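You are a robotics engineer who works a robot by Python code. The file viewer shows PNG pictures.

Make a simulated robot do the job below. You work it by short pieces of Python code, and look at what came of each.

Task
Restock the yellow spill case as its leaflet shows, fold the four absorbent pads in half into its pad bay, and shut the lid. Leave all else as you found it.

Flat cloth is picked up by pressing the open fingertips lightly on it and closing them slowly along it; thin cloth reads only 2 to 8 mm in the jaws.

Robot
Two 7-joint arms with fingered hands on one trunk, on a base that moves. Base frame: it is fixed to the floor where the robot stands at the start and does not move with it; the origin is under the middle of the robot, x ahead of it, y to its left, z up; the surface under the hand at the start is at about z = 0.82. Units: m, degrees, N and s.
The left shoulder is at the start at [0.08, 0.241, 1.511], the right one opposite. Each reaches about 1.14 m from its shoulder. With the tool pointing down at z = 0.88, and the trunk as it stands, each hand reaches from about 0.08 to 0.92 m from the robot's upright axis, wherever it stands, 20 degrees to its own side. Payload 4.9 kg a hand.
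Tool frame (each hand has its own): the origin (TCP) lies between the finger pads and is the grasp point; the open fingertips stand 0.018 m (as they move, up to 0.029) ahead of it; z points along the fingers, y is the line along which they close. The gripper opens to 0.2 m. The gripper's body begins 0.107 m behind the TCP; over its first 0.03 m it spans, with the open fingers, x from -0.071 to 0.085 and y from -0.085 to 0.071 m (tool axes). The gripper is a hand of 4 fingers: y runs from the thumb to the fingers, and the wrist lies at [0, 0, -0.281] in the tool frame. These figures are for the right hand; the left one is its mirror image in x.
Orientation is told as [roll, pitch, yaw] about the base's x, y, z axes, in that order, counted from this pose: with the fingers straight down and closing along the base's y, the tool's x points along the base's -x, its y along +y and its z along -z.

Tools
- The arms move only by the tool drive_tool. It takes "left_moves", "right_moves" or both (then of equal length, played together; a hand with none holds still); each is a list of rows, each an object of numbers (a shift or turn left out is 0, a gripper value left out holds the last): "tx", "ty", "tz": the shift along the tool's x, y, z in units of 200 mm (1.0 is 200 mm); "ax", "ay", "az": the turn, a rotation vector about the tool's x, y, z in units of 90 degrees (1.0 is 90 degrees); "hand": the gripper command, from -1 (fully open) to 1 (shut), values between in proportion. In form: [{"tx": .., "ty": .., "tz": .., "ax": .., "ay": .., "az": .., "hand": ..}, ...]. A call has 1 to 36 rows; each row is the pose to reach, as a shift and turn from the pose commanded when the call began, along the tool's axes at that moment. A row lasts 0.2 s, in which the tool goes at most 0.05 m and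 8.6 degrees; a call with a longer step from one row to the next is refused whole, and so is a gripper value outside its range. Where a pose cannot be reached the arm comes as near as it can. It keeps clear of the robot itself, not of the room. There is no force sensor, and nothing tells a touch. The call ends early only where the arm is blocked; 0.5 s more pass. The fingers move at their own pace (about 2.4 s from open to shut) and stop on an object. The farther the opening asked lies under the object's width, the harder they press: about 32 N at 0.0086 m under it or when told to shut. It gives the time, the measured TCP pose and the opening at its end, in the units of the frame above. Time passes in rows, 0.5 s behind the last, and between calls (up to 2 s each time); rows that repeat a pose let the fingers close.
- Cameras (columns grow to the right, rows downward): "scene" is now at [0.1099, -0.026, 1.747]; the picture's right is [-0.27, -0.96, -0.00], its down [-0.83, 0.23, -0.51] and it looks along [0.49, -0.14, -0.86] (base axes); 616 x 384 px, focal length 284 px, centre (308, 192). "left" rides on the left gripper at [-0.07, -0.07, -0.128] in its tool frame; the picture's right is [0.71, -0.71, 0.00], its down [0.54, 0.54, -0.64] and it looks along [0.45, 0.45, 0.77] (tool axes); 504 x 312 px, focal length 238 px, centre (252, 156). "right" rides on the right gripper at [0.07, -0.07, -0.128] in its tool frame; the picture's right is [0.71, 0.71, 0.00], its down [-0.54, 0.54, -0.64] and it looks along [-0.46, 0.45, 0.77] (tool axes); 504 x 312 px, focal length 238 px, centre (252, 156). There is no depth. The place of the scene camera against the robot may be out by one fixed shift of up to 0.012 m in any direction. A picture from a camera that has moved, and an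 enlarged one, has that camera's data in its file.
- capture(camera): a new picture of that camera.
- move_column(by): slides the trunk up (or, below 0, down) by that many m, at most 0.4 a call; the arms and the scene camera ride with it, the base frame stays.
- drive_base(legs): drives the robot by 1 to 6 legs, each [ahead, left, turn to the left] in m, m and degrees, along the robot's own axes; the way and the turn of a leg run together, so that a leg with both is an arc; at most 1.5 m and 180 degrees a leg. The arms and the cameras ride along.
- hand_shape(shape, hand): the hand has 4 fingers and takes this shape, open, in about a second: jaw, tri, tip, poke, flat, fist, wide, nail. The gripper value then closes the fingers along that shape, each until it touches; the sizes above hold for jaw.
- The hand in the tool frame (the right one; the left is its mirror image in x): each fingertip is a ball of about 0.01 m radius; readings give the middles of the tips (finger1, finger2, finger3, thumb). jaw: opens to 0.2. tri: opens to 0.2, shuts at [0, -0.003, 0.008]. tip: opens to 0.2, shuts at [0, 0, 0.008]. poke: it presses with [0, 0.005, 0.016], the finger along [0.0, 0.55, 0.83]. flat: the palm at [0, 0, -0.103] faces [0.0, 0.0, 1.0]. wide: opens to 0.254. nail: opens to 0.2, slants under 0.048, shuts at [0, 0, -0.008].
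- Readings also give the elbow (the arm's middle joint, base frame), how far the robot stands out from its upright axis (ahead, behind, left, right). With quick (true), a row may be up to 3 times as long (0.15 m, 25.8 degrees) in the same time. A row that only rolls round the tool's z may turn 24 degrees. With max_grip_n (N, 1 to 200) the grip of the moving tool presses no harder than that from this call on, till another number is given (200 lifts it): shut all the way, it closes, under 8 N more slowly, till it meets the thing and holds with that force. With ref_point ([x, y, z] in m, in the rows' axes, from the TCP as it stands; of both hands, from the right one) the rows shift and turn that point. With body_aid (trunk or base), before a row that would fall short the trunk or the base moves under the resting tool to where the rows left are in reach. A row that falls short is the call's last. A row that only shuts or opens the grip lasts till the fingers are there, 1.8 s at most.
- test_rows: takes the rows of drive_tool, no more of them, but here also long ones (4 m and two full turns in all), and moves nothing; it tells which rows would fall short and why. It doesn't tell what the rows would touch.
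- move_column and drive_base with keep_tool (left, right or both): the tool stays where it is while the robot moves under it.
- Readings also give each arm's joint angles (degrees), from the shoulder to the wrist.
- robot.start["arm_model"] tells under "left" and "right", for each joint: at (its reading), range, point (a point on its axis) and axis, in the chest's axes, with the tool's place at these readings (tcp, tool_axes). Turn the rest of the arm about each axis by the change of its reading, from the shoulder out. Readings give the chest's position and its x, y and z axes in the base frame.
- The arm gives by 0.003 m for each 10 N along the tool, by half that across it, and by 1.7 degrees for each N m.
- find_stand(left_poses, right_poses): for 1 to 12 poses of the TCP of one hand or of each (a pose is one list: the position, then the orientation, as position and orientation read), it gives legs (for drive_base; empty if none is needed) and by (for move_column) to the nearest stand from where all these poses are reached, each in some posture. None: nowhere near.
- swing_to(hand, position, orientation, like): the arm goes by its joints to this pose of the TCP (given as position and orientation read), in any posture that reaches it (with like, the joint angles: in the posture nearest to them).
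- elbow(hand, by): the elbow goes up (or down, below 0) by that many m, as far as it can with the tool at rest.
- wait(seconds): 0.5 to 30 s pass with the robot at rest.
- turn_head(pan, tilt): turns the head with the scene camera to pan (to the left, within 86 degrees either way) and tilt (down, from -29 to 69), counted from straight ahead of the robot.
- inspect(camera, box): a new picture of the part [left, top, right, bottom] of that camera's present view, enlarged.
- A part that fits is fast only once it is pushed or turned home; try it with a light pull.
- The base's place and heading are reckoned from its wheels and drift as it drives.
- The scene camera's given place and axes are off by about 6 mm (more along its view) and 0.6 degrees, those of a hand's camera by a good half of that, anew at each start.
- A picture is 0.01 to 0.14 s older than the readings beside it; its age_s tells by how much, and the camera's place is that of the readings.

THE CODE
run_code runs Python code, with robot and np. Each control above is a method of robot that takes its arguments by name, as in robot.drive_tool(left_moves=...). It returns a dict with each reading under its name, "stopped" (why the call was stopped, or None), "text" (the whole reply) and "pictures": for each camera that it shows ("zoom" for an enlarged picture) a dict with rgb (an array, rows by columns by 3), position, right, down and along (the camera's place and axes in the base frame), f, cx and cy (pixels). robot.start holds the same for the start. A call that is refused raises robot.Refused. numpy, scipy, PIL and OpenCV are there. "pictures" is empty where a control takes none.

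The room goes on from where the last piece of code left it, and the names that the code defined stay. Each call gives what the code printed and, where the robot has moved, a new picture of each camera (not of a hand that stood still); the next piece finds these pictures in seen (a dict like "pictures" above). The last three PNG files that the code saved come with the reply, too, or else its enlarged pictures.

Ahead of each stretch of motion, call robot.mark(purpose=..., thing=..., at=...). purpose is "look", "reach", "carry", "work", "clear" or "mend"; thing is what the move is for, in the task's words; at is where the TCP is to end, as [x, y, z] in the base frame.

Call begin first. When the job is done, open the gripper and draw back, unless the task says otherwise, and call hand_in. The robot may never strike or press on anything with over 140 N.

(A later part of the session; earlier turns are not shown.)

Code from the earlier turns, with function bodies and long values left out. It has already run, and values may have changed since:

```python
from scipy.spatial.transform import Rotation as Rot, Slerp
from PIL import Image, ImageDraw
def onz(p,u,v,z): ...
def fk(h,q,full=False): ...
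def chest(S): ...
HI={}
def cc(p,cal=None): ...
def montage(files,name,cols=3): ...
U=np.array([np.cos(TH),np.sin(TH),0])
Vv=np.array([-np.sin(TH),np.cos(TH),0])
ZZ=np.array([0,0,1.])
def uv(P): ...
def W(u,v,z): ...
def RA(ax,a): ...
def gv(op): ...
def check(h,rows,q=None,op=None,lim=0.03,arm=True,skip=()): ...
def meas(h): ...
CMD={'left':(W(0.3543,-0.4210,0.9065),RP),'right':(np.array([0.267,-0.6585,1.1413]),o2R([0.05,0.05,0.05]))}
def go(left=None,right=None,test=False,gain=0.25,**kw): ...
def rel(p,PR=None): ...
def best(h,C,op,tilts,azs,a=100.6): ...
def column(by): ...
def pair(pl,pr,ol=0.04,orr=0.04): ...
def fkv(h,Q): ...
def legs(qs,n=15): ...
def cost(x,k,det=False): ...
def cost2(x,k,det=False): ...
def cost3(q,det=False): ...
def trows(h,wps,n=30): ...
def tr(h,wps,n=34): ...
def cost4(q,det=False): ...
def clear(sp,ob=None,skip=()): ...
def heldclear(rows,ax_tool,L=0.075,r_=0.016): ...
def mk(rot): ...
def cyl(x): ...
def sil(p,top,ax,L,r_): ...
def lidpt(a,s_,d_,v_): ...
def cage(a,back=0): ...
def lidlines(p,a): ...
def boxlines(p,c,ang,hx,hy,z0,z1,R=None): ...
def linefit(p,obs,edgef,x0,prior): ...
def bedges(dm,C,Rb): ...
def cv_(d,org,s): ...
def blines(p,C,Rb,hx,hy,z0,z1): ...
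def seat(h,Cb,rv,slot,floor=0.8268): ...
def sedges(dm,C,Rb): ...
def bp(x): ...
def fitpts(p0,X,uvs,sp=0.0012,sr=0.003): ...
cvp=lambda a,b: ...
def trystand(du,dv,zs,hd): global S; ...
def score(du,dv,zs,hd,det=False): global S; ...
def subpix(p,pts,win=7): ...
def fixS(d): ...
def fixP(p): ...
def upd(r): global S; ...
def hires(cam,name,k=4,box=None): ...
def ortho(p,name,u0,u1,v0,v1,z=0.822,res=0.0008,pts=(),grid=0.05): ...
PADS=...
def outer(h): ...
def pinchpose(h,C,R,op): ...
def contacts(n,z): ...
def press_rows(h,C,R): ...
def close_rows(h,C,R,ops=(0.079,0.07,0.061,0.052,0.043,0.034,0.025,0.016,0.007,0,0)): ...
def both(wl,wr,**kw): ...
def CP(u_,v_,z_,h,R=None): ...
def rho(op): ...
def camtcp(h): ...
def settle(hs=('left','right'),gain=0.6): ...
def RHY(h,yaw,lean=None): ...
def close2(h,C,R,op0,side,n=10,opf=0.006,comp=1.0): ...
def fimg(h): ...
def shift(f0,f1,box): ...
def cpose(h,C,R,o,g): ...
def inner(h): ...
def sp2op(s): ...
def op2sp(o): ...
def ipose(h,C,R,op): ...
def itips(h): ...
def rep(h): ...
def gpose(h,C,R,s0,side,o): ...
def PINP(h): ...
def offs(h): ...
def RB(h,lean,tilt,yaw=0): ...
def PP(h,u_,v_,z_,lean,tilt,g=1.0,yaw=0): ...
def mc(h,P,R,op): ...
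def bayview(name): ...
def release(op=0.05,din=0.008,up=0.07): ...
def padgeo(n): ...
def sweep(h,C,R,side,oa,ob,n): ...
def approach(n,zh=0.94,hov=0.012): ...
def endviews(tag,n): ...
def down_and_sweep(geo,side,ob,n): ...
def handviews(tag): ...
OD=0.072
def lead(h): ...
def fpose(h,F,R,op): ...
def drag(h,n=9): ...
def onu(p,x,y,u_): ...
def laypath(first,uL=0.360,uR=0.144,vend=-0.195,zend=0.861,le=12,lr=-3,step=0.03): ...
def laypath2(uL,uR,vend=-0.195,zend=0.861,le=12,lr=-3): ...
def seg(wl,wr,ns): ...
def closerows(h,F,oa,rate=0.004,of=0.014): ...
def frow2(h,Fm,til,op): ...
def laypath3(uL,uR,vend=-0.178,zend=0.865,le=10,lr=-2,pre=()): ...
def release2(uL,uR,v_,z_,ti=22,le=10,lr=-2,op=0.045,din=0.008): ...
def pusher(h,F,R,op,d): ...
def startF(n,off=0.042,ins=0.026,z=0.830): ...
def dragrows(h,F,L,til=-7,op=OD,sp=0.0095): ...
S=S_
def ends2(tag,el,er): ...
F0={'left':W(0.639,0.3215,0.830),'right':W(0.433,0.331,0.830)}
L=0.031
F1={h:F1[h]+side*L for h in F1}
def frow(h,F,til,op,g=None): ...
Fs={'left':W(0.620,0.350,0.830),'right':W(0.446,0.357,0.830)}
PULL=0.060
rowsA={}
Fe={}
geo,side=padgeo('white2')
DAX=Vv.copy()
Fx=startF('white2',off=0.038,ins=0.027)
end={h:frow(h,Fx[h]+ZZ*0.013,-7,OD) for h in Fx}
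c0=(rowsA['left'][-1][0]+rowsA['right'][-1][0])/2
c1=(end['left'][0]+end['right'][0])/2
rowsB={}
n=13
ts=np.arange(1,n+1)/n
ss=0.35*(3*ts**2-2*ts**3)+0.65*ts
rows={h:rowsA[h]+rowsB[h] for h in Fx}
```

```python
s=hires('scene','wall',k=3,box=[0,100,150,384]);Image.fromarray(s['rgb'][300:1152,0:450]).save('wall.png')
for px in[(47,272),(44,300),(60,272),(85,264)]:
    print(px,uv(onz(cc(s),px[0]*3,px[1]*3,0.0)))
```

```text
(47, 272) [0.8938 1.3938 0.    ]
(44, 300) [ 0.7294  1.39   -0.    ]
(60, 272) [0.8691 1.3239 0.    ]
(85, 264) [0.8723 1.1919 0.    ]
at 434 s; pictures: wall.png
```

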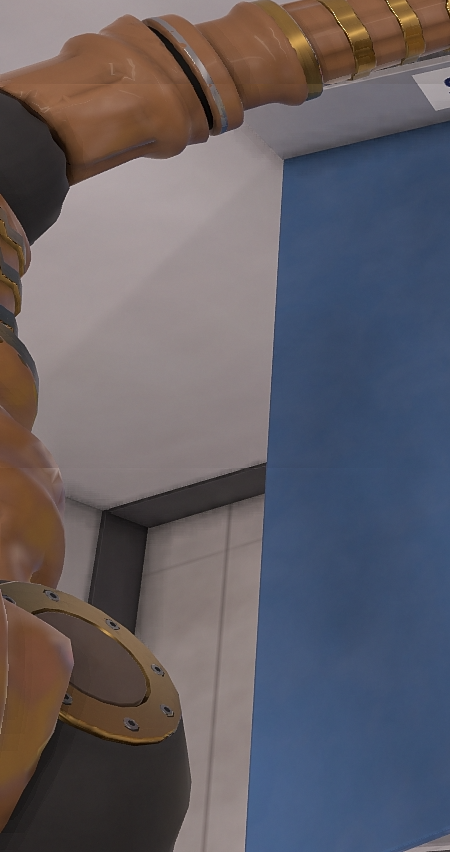

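```python
robot.mark(purpose='mend',thing='white absorbent pad',at=[float(x) for x in rows['left'][-1][0]])
go(left=rows['left'],right=rows['right'])
for h in('left','right'): rep(h)
def ends3(tag,el,er):
    ims=[]
    for h,e in(('left',el),('right',er)):
        p=hires(h,h[0]+'_'+tag,k=2)
        ortho(rel(p,meas(h)),'o'+h,e[0]-0.16,e[0]+0.16,e[1]-0.08,e[1]+0.08,res=0.0003,grid=0.02,pts=[tuple(uv(t)[:2]) for t in itips(h)])
    montage(['oleft','oright'],'or',cols=2)
s=hires('scene','wh3',k=6,box=[140,140,270,260]);ortho(cc(s),'os',0.36,0.72,0.14,0.48,res=0.0004,grid=0.02,pts=[tuple(uv(t)[:2]) for h in('left','right') for t in itips(h)])
ends3('x0',(0.538,0.40),(0.538,0.22))
handviews('x0')
```

```text
left 30 rows; at uv [0.5287 0.4318 0.8577] err mm [-2.1 -1.9  1.2] deg [   9.5    1.  -126.4] open 0.0719 q [88.7, 68.9, -111.0, 110.2, 54.6, -77.8, 102.3] elbow uv [0.232 0.727 1.237] t 440.9
right 30 rows; at uv [0.5316 0.1805 0.8562] err mm [ 0.9  0.3 -0. ] deg [  24.1   -7.6 -124. ] open 0.0717 q [-18.4, 74.9, -104.4, 55.3, 77.5, -67.1, -83.3] elbow uv [ 0.206 -0.071  1.286] t 440.9
["left joints allow a turn about the tool's z of: [300.0, -120.0]", "right joints allow a turn about the tool's z of: [260.0, -80.0]"]
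left open 0.0719 [[-0.0457, 0.0003, 0.0077], [-0.0003, 0.0464, 0.0081], [0.0455, -0.0003, 0.0082], [0.0001, -0.0462, 0.0092]] 
  inner [array([0.4843, 0.4243, 0.8464]), array([0.5232, 0.4767, 0.8445])] cam-cmd [ 53.7 -19.6   4.4]
right open 0.0717 [[0.0455, 0.0002, 0.0079], [-0.0011, 0.046, 0.0074], [-0.0457, -0.0001, 0.008], [0.0003, -0.0454, 0.008]] 
  inner [array([0.5778, 0.186 , 0.86  ]), array([0.5397, 0.1349, 0.8535])] cam-cmd [ 55.7 -12.3  11.1]
at 441 s; pictures: scene, right, left, os.png, or.png, hands.png
```

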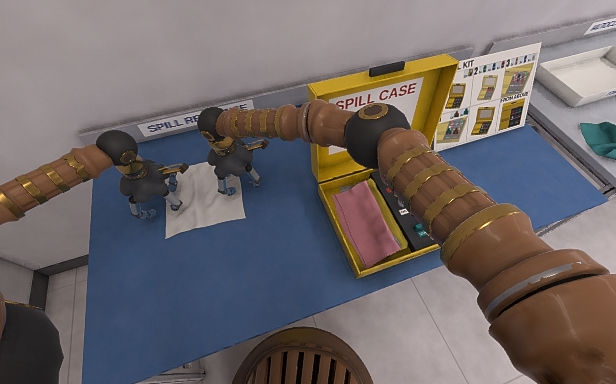

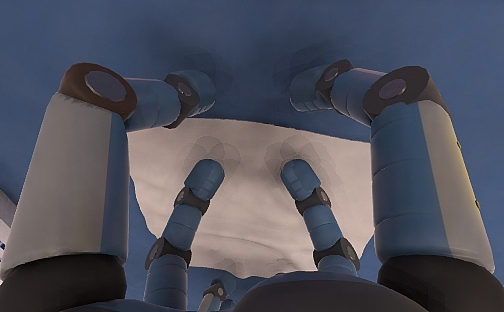

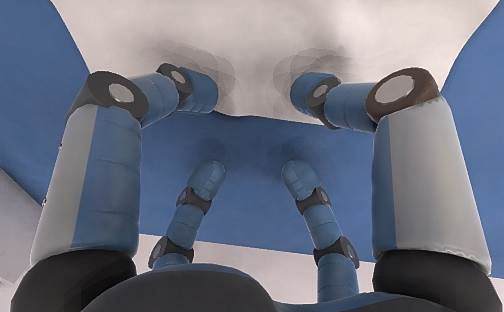

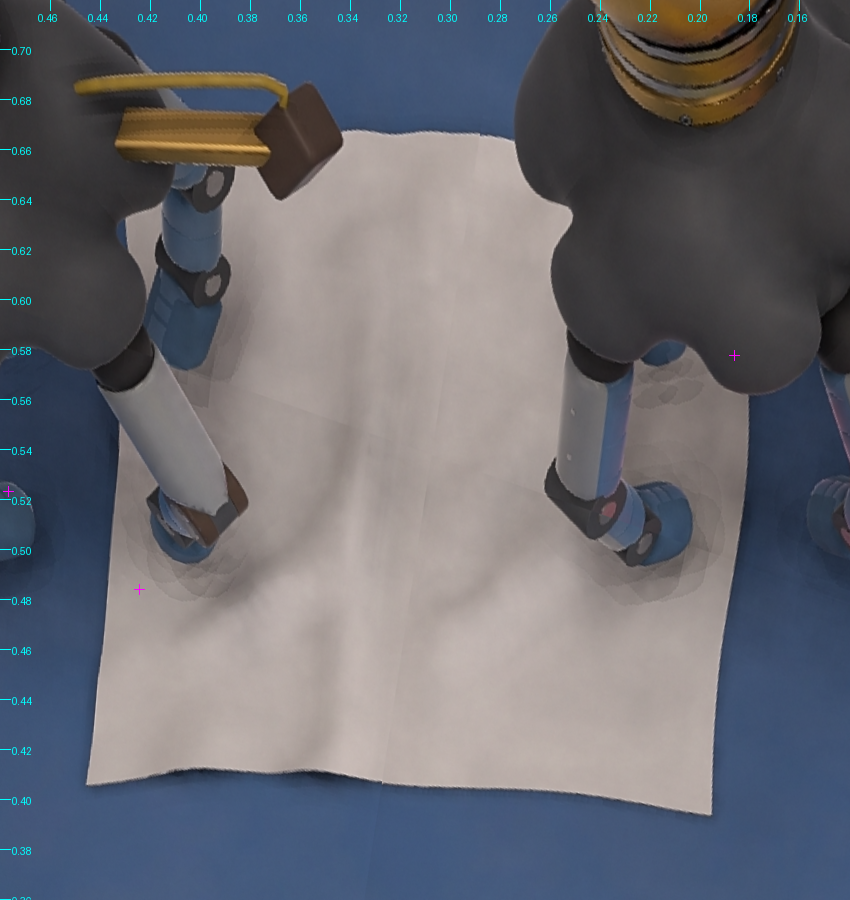

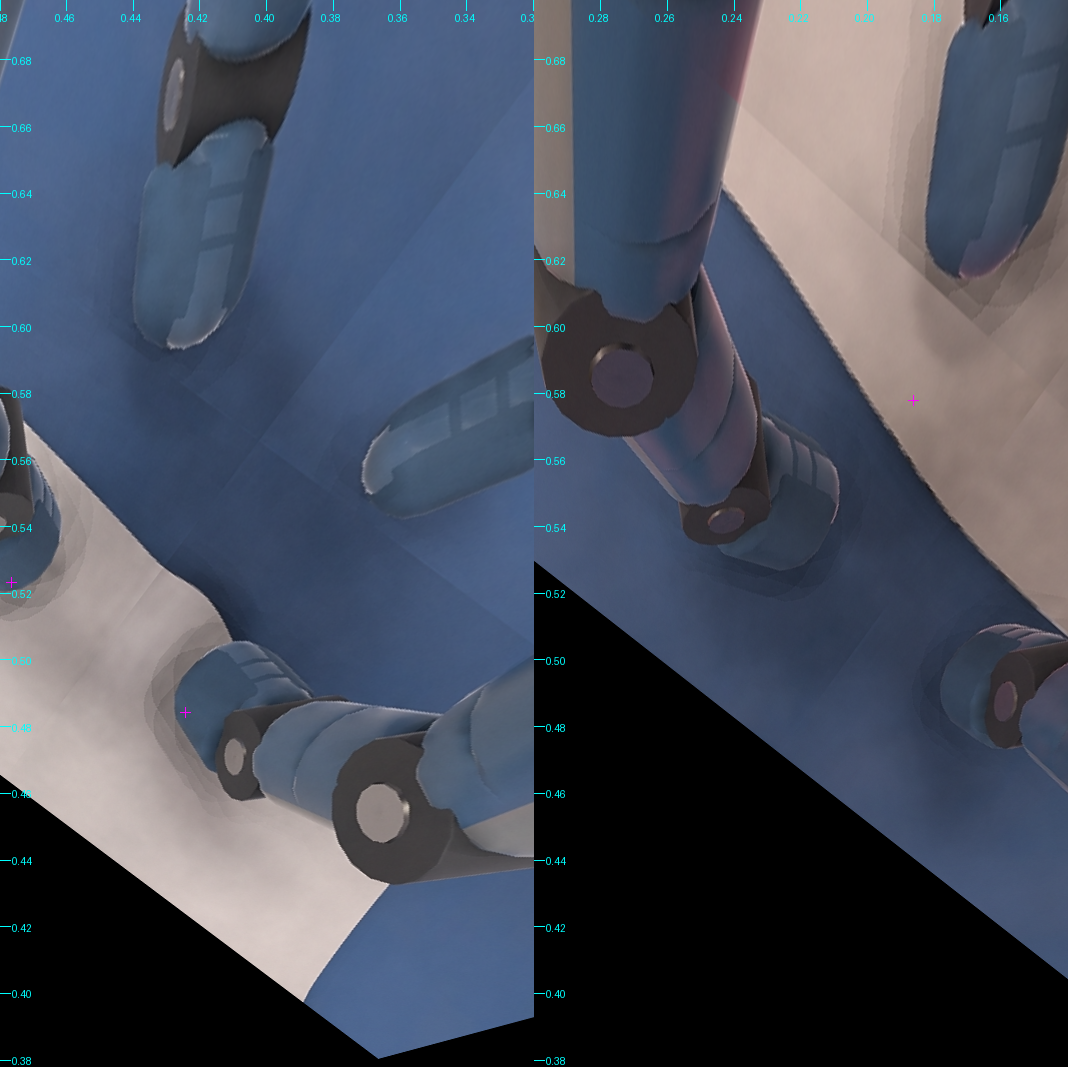

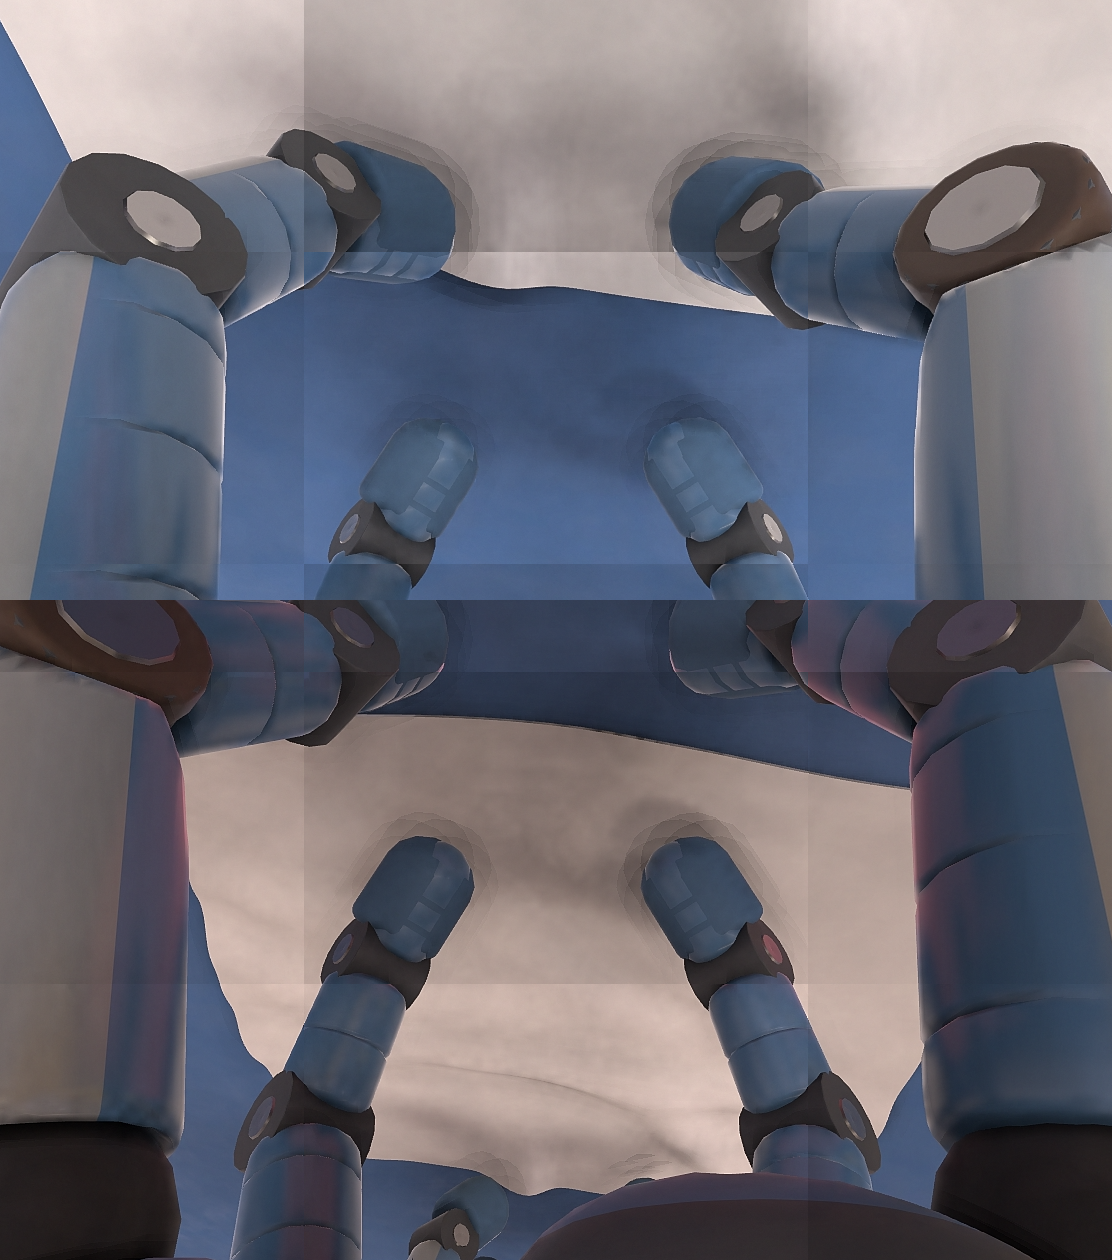

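```python
print(S['left_orientation'],S['right_orientation'])
for h in('left','right'):
    print(h, np.degrees(Rot.from_matrix(CMD[h][1]@rows[h][-1][1].T).as_rotvec()))
    c,C=chest(S);p,r=fk(h,np.array(S[h+'_joint angles']));print(' fk vs plan',np.degrees(Rot.from_matrix(C@r@rows[h][-1][1].T).as_rotvec()))
```

```text
[7.1, -2.7, -35.26] [-6.8, -3.0, 54.94]
left [  2.3627   0.2536 -31.5973]
 fk vs plan [-0.0915  0.0154 -0.0899]
right [  6.0368  -1.9062 -30.993 ]
 fk vs plan [-0.3658 -0.1252  0.2799]
at 441 s; pictures: none, as the robot has not moved
```

```python
R0=np.diag([-1.,1,-1])
for h in('left','right'):
    CMD[h]=(CMD[h][0],rows[h][-1][1].copy())
    print(h,np.degrees(Rot.from_matrix(meas(h)[1]@CMD[h][1].T).as_rotvec()));rep(h)
import types,dis
used=set()
def gl(co):
    for i in dis.get_instructions(co):
        if i.opname=='LOAD_GLOBAL': used.add(i.argval)
    for c_ in co.co_consts:
        if isinstance(c_,types.CodeType): gl(c_)
for k_,f_ in list(globals().items()):
    if isinstance(f_,types.FunctionType) and f_.__globals__ is globals(): gl(f_.__code__)
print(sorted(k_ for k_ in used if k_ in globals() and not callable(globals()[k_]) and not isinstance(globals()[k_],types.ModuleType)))
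ends3('x0',(0.538,0.40),(0.538,0.22))
```

```text
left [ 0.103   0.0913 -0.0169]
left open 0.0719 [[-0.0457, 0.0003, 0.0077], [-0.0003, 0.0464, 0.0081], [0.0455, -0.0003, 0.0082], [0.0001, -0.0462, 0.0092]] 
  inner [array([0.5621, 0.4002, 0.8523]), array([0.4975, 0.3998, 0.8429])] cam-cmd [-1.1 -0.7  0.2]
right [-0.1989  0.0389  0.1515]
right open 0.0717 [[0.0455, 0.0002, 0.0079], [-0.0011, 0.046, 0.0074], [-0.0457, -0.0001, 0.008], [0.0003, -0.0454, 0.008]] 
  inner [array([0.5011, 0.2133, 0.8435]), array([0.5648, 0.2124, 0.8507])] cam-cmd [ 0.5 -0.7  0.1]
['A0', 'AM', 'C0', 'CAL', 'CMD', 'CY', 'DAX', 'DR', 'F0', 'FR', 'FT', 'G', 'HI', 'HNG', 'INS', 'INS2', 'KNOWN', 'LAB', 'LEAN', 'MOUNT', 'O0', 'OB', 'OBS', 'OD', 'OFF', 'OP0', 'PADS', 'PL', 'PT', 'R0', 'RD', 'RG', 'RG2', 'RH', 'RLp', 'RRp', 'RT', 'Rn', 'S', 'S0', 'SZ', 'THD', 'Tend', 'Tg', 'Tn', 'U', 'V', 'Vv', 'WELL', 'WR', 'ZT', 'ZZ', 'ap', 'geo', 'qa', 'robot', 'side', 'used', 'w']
at 441 s; pictures: or.png
```

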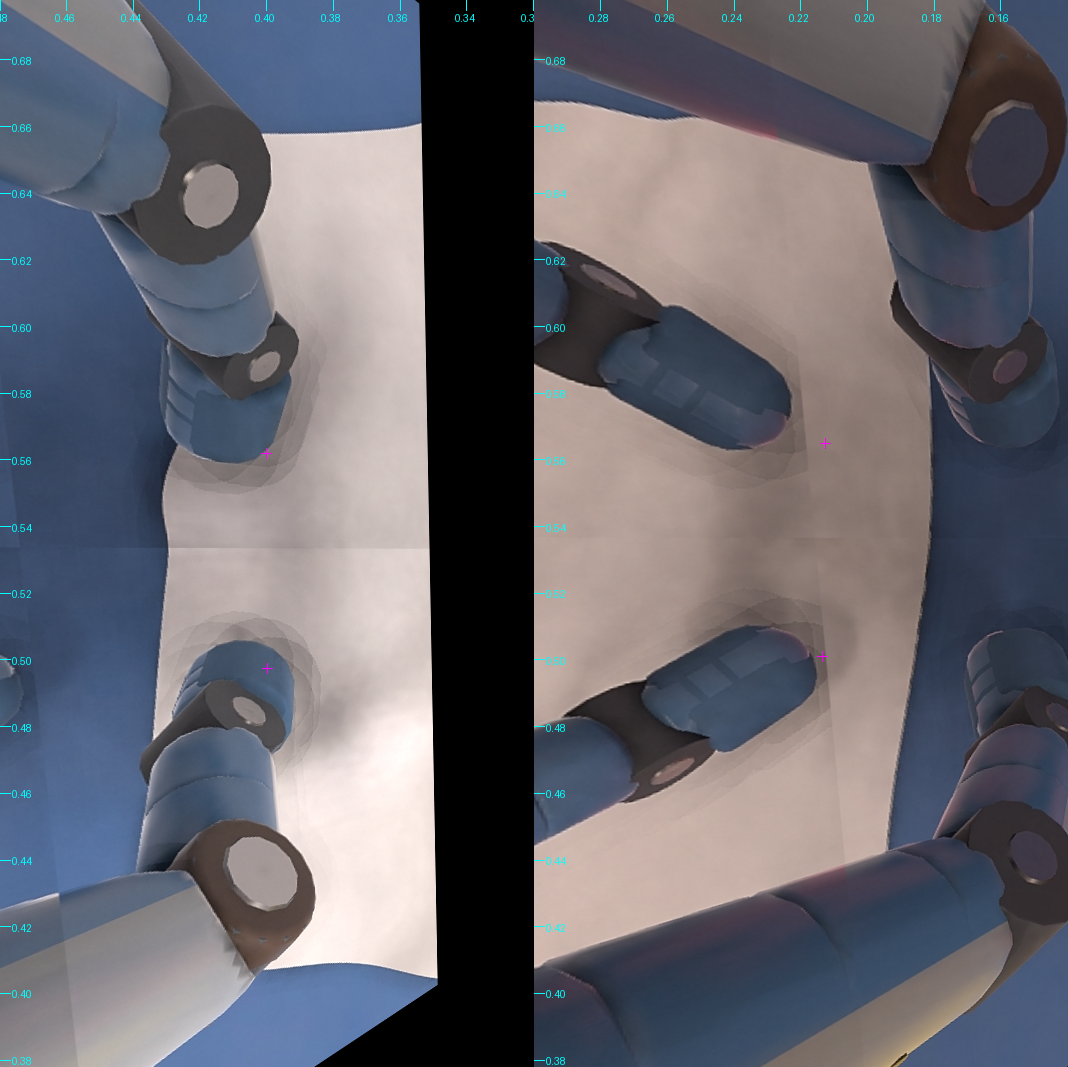

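```python
settle(gain=0.7)
PADS['white2']=((0.5225,0.183),(0.5345,0.431))
geo,side=padgeo('white2');DAX=np.cross(ZZ,side)
F0=startF('white2',off=0.038,ins=0.028);F0['left']=F0['left']+DAX*0.002
print({h:uv(F0[h]) for h in F0},uv(DAX))
L=0.021;rows={}
for h in F0:
    Fnow=[t for t in itips(h)];Fnow=min(Fnow,key=lambda t:uv(t)[0])
    rows[h]=[frow(h,F0[h]+ZZ*0.01+(Fnow-F0[h])*np.array([1,1,0])*0.3,-7,OD)]+dragrows(h,F0[h],L,sp=0.008)
F1={h:F0[h]+side*L for h in F0}
robot.mark(purpose='work',thing='white absorbent pad',at=[float(x) for x in rows['left'][-1][0]])
go(left=rows['left'],right=rows['right'],gain=0)
for h in('left','right'): rep(h)
s=hires('scene','wh4',k=6,box=[140,140,270,260]);ortho(cc(s),'os',0.36,0.72,0.14,0.48,res=0.0004,grid=0.02,pts=[tuple(uv(t)[:2]) for h in('left','right') for t in itips(h)])
ends3('x1',(0.538,0.40),(0.538,0.22))
handviews('x1')
```

```text
left cam-cmd [-1.1 -0.7  0.2] read-cmd [-1.6 -1.4  0.9]
right cam-cmd [ 0.5 -0.7  0.1] read-cmd [ 0.6  0.2 -0. ]
{'right': array([0.4859, 0.2128, 0.83  ]), 'left': array([0.4951, 0.4039, 0.83  ])} [0.0483 0.9988 0.    ]
left 9 rows; at uv [0.5479 0.4331 0.8452] err mm [-0.5  0.   1.7] deg [-0.2  0.6  0.1] open 0.0734 q [86.8, 68.7, -110.7, 105.9, 55.9, -75.6, 97.7] elbow uv [0.243 0.722 1.233] t 443.2
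right 9 rows; at uv [0.5348 0.18   0.8452] err mm [-1.3  1.5  2. ] deg [0.4 0.6 0.2] open 0.0713 q [-19.9, 73.9, -104.2, 51.3, 78.9, -66.4, -83.2] elbow uv [ 0.206 -0.061  1.278] t 443.2
["left joints allow a turn about the tool's z of: [290.0, -120.0]", "right joints allow a turn about the tool's z of: [260.0, -90.0]"]
left open 0.0734 [[-0.0457, 0.0003, 0.0077], [-0.0003, 0.0464, 0.0081], [0.0455, -0.0003, 0.0082], [0.0001, -0.0452, 0.0078]] 
  inner [array([0.5797, 0.3999, 0.8396]), array([0.5157, 0.4031, 0.8323])] cam-cmd [0.3 1.2 1.2]
right open 0.0713 [[0.0455, 0.0002, 0.0079], [0.0005, 0.045, 0.0074], [-0.0457, -0.0001, 0.008], [0.0003, -0.0454, 0.008]] 
  inner [array([0.5053, 0.2126, 0.8331]), array([0.5695, 0.2104, 0.8397])] cam-cmd [ 0.7 -0.1  1.4]
at 443 s; pictures: scene, right, left, os.png, or.png, hands.png
```

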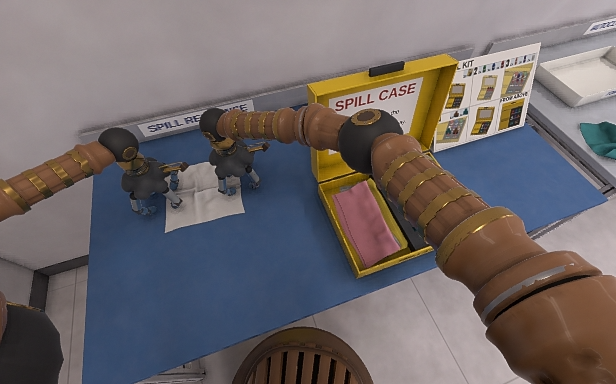

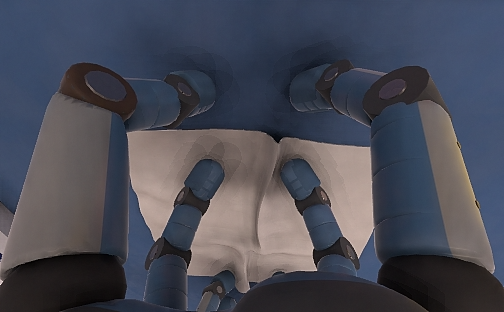

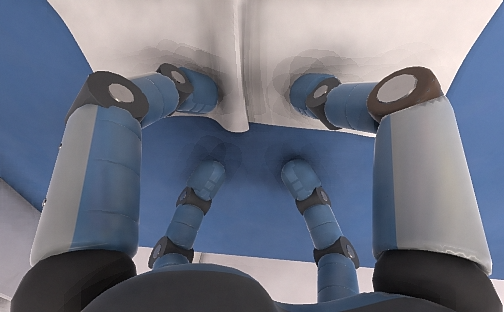

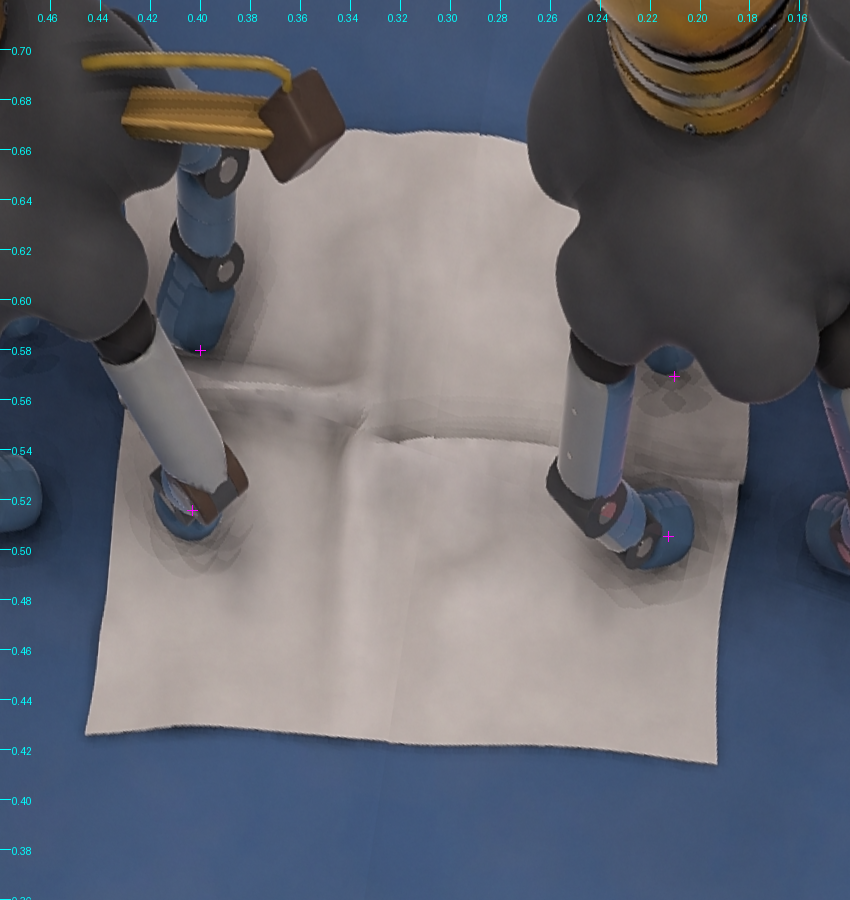

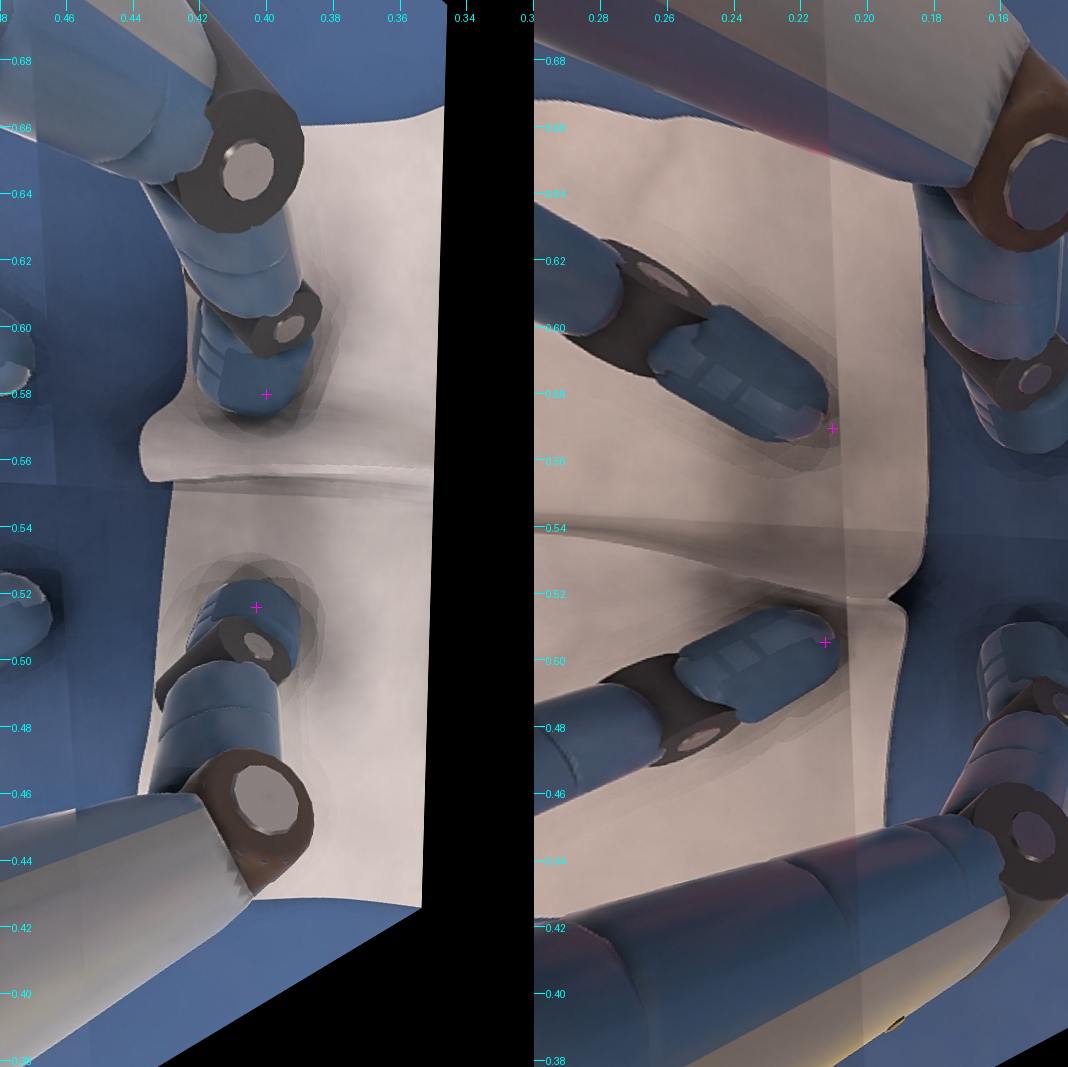

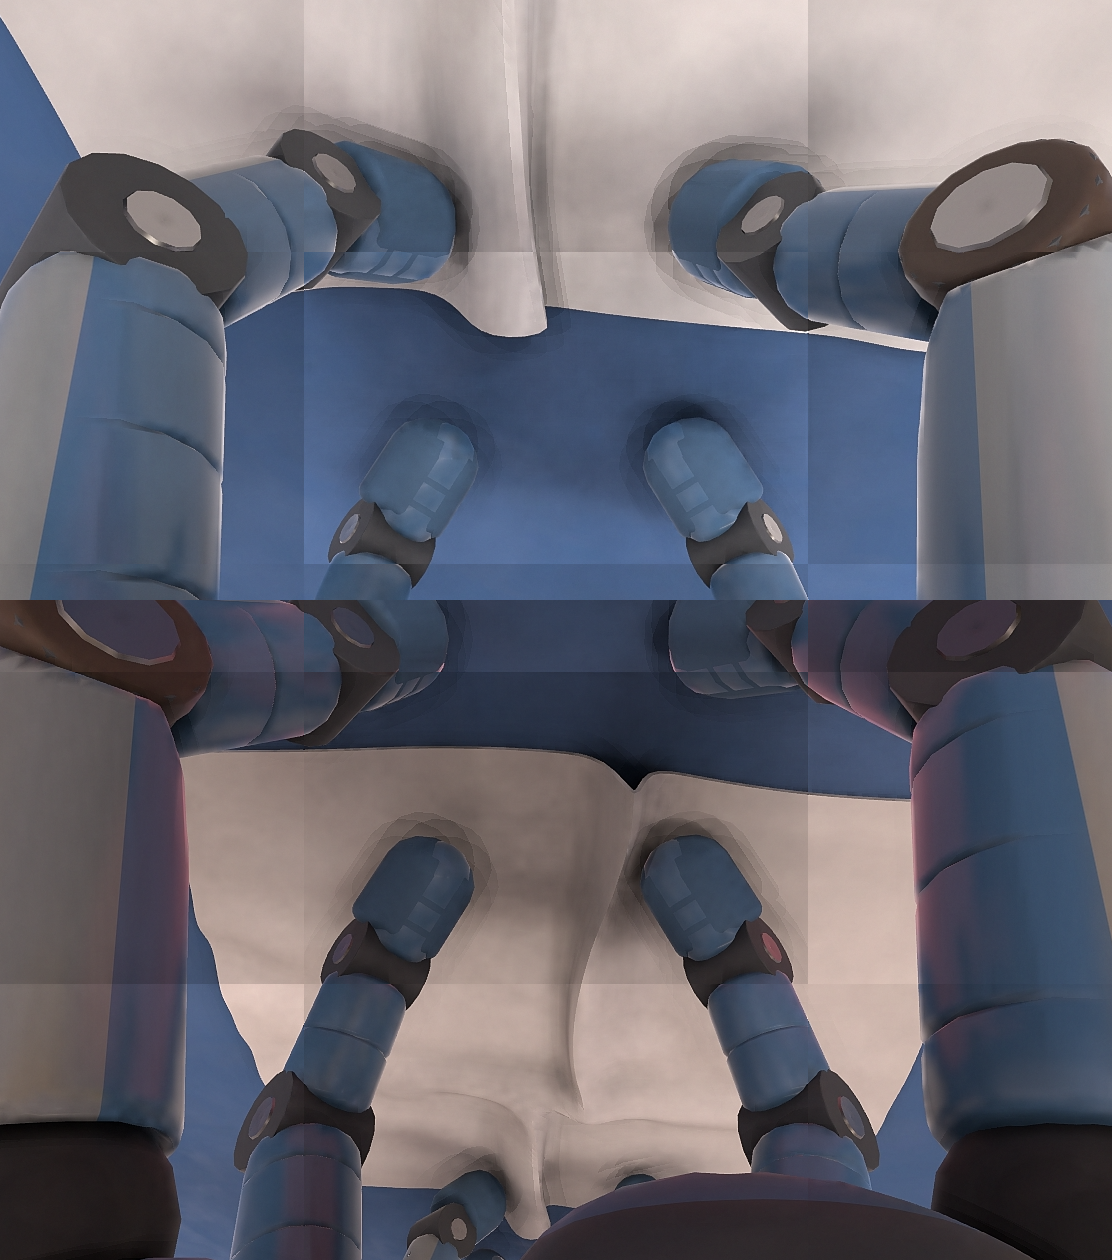

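```python
L=0.024;n=3
rows={h:[frow(h,F1[h]+side*L*t,-7,OD) for t in np.r_[0.5,np.arange(1,n)+0.5,n]/n] for h in F1}
F1={h:F1[h]+side*L for h in F1}
robot.mark(purpose='work',thing='white absorbent pad',at=[float(x) for x in rows['left'][-1][0]])
go(left=rows['left'],right=rows['right'],gain=0)
for h in('left','right'): rep(h)
s=hires('scene','wh5',k=6,box=[140,140,270,260]);ortho(cc(s),'os',0.36,0.72,0.14,0.48,res=0.0004,grid=0.02,pts=[tuple(uv(t)[:2]) for h in('left','right') for t in itips(h)])
ends3('x2',(0.538,0.40),(0.538,0.22))
handviews('x2')
```

```text
left 4 rows; at uv [0.5701 0.4325 0.8451] err mm [-2.3  0.6  1.6] deg [-0.2  0.6 -0.4] open 0.0708 q [84.6, 68.6, -108.9, 102.2, 57.3, -75.4, 95.4] elbow uv [0.257 0.71  1.235] t 444.5
right 4 rows; at uv [0.5578 0.1801 0.8439] err mm [-2.3  2.8  0.7] deg [0.4 0.6 0.2] open 0.0723 q [-23.7, 73.0, -102.0, 42.3, 80.5, -66.3, -89.0] elbow uv [ 0.204 -0.029  1.275] t 444.5
["left joints allow a turn about the tool's z of: [280.0, -120.0]", "right joints allow a turn about the tool's z of: [260.0, -80.0]"]
left open 0.0708 [[-0.0457, 0.0003, 0.0077], [-0.0003, 0.0464, 0.0081], [0.0455, -0.0003, 0.0082], [-0.0002, -0.0458, 0.0088]] 
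  inner [array([0.6017, 0.3991, 0.8395]), array([0.5375, 0.4022, 0.8311])] cam-cmd [-1.3  0.5  2. ]
right open 0.0723 [[0.0455, 0.0002, 0.0079], [0.0003, 0.0457, 0.0087], [-0.0457, -0.0001, 0.008], [0.0003, -0.0454, 0.008]] 
  inner [array([0.5281, 0.2133, 0.8305]), array([0.5924, 0.2105, 0.8384])] cam-cmd [-0.6  0.7  0.1]
at 445 s; pictures: scene, right, left, os.png, or.png, hands.png
```

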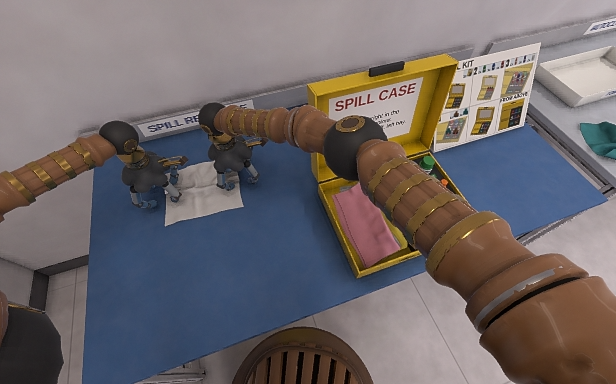

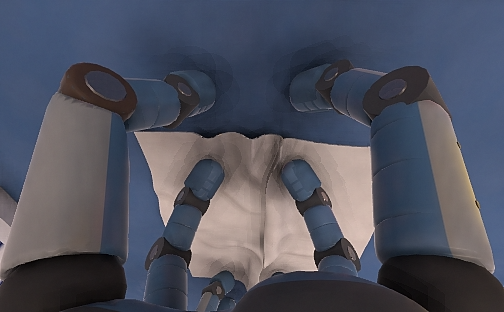

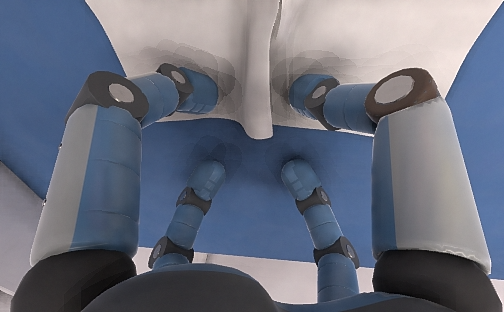

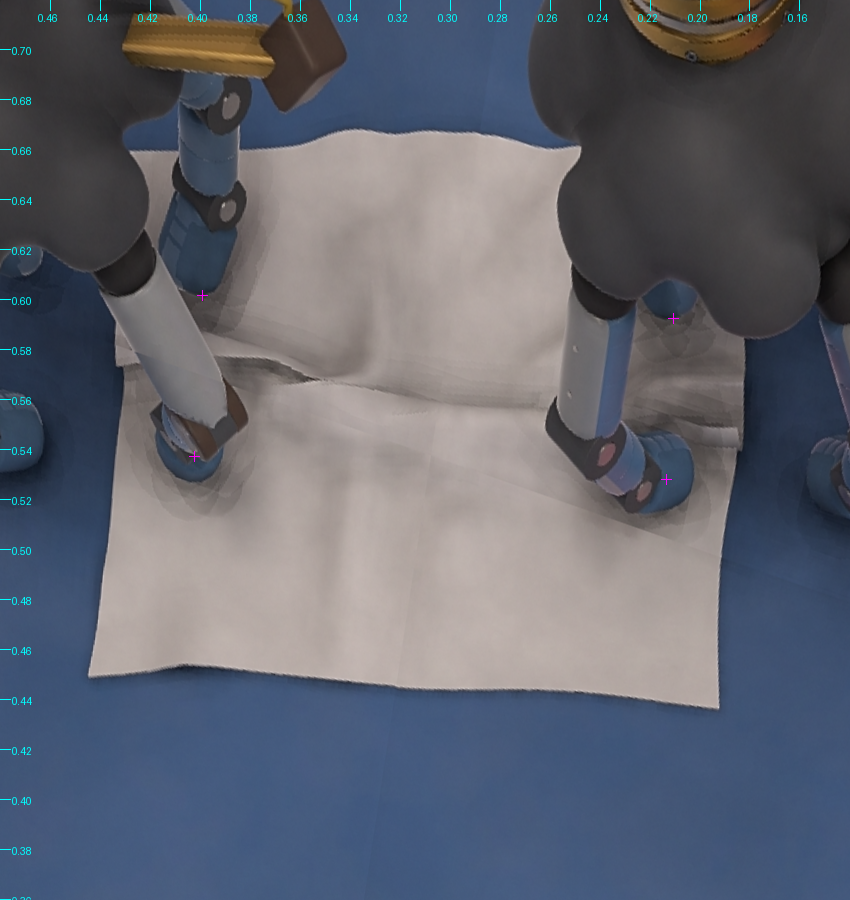

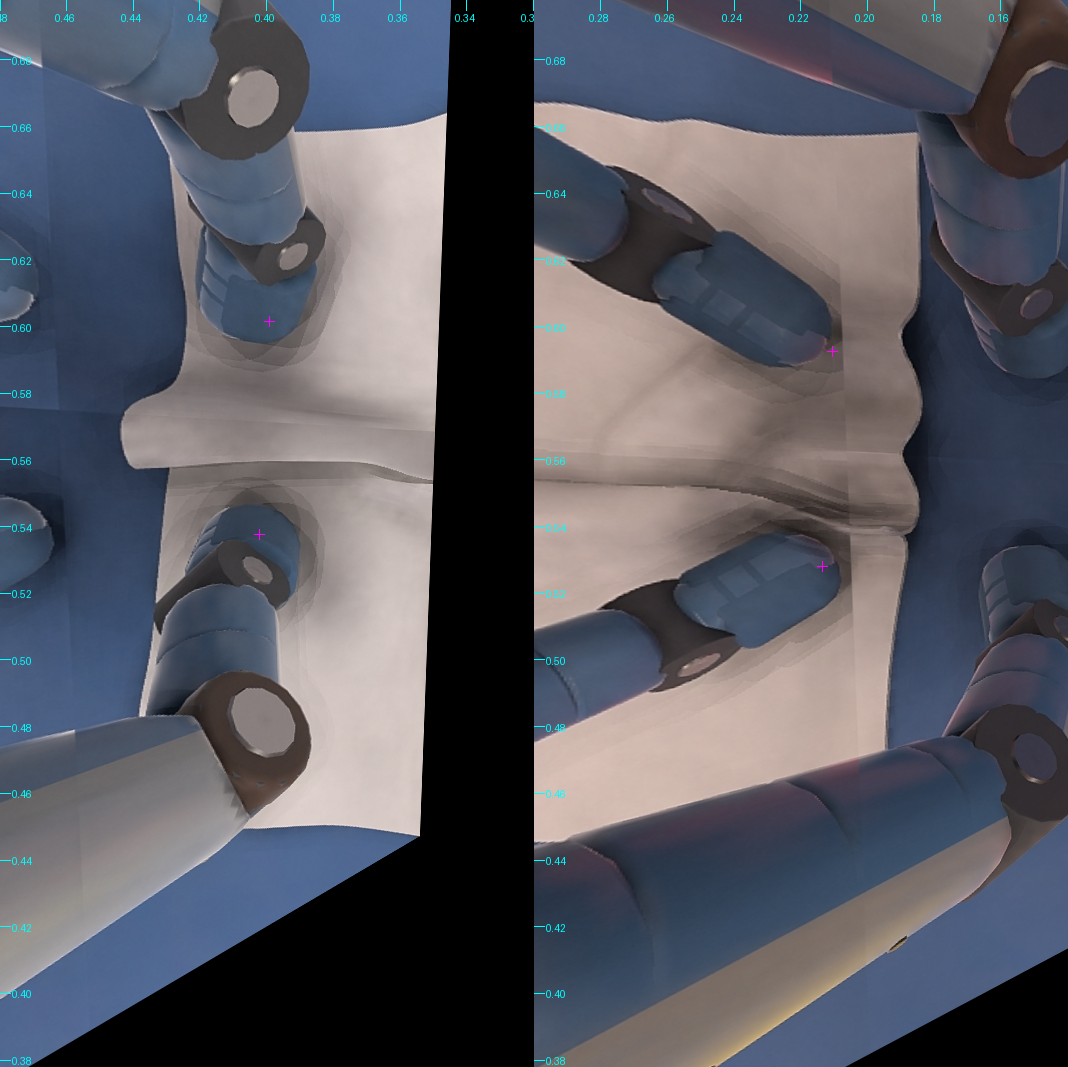

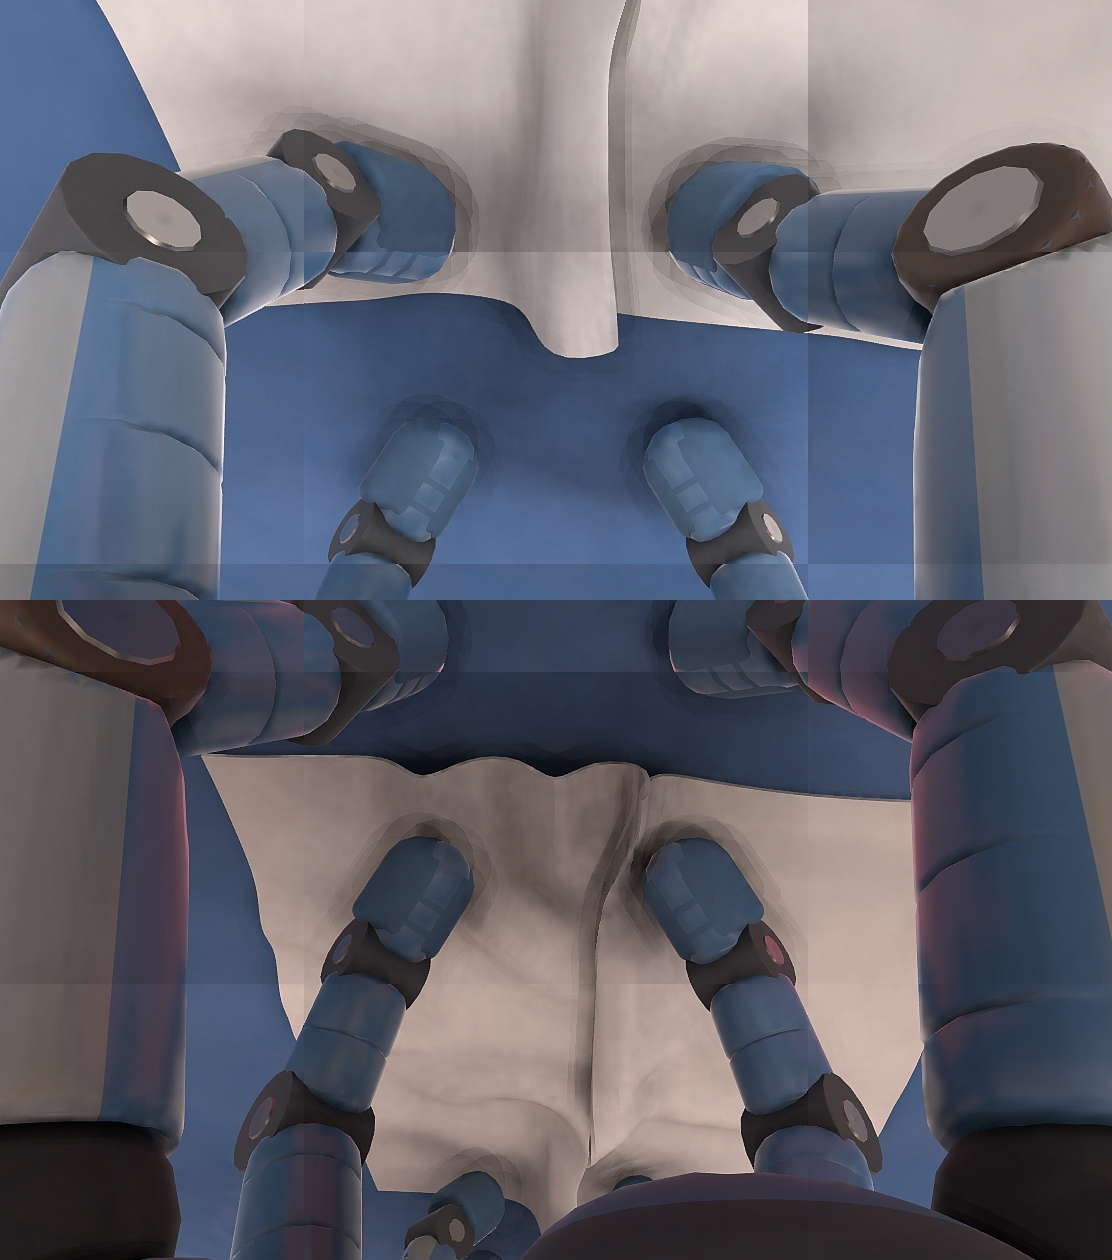

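```python
p=robot.inspect(camera='right',box=[215,115,335,215])['pictures']['zoom'];im=Image.fromarray(p['rgb']);print(im.size)
from PIL import ImageOps
ImageOps.autocontrast(im.resize((im.width*2,im.height*2),Image.BICUBIC),cutoff=1).save('z1.png')
s=HI['wh5'];ImageOps.autocontrast(Image.fromarray(s['rgb'][900:1380,960:1530]).resize((1140,960),Image.BICUBIC),cutoff=1).save('z2.png')
p=robot.inspect(camera='right',box=[200,200,330,312])['pictures']['zoom'];im=Image.fromarray(p['rgb'])
ImageOps.autocontrast(im.resize((im.width*2,im.height*2),Image.BICUBIC),cutoff=1).save('z3.png')
```

```text
(504, 312)
at 445 s; pictures: z1.png, z2.png, z3.png
```

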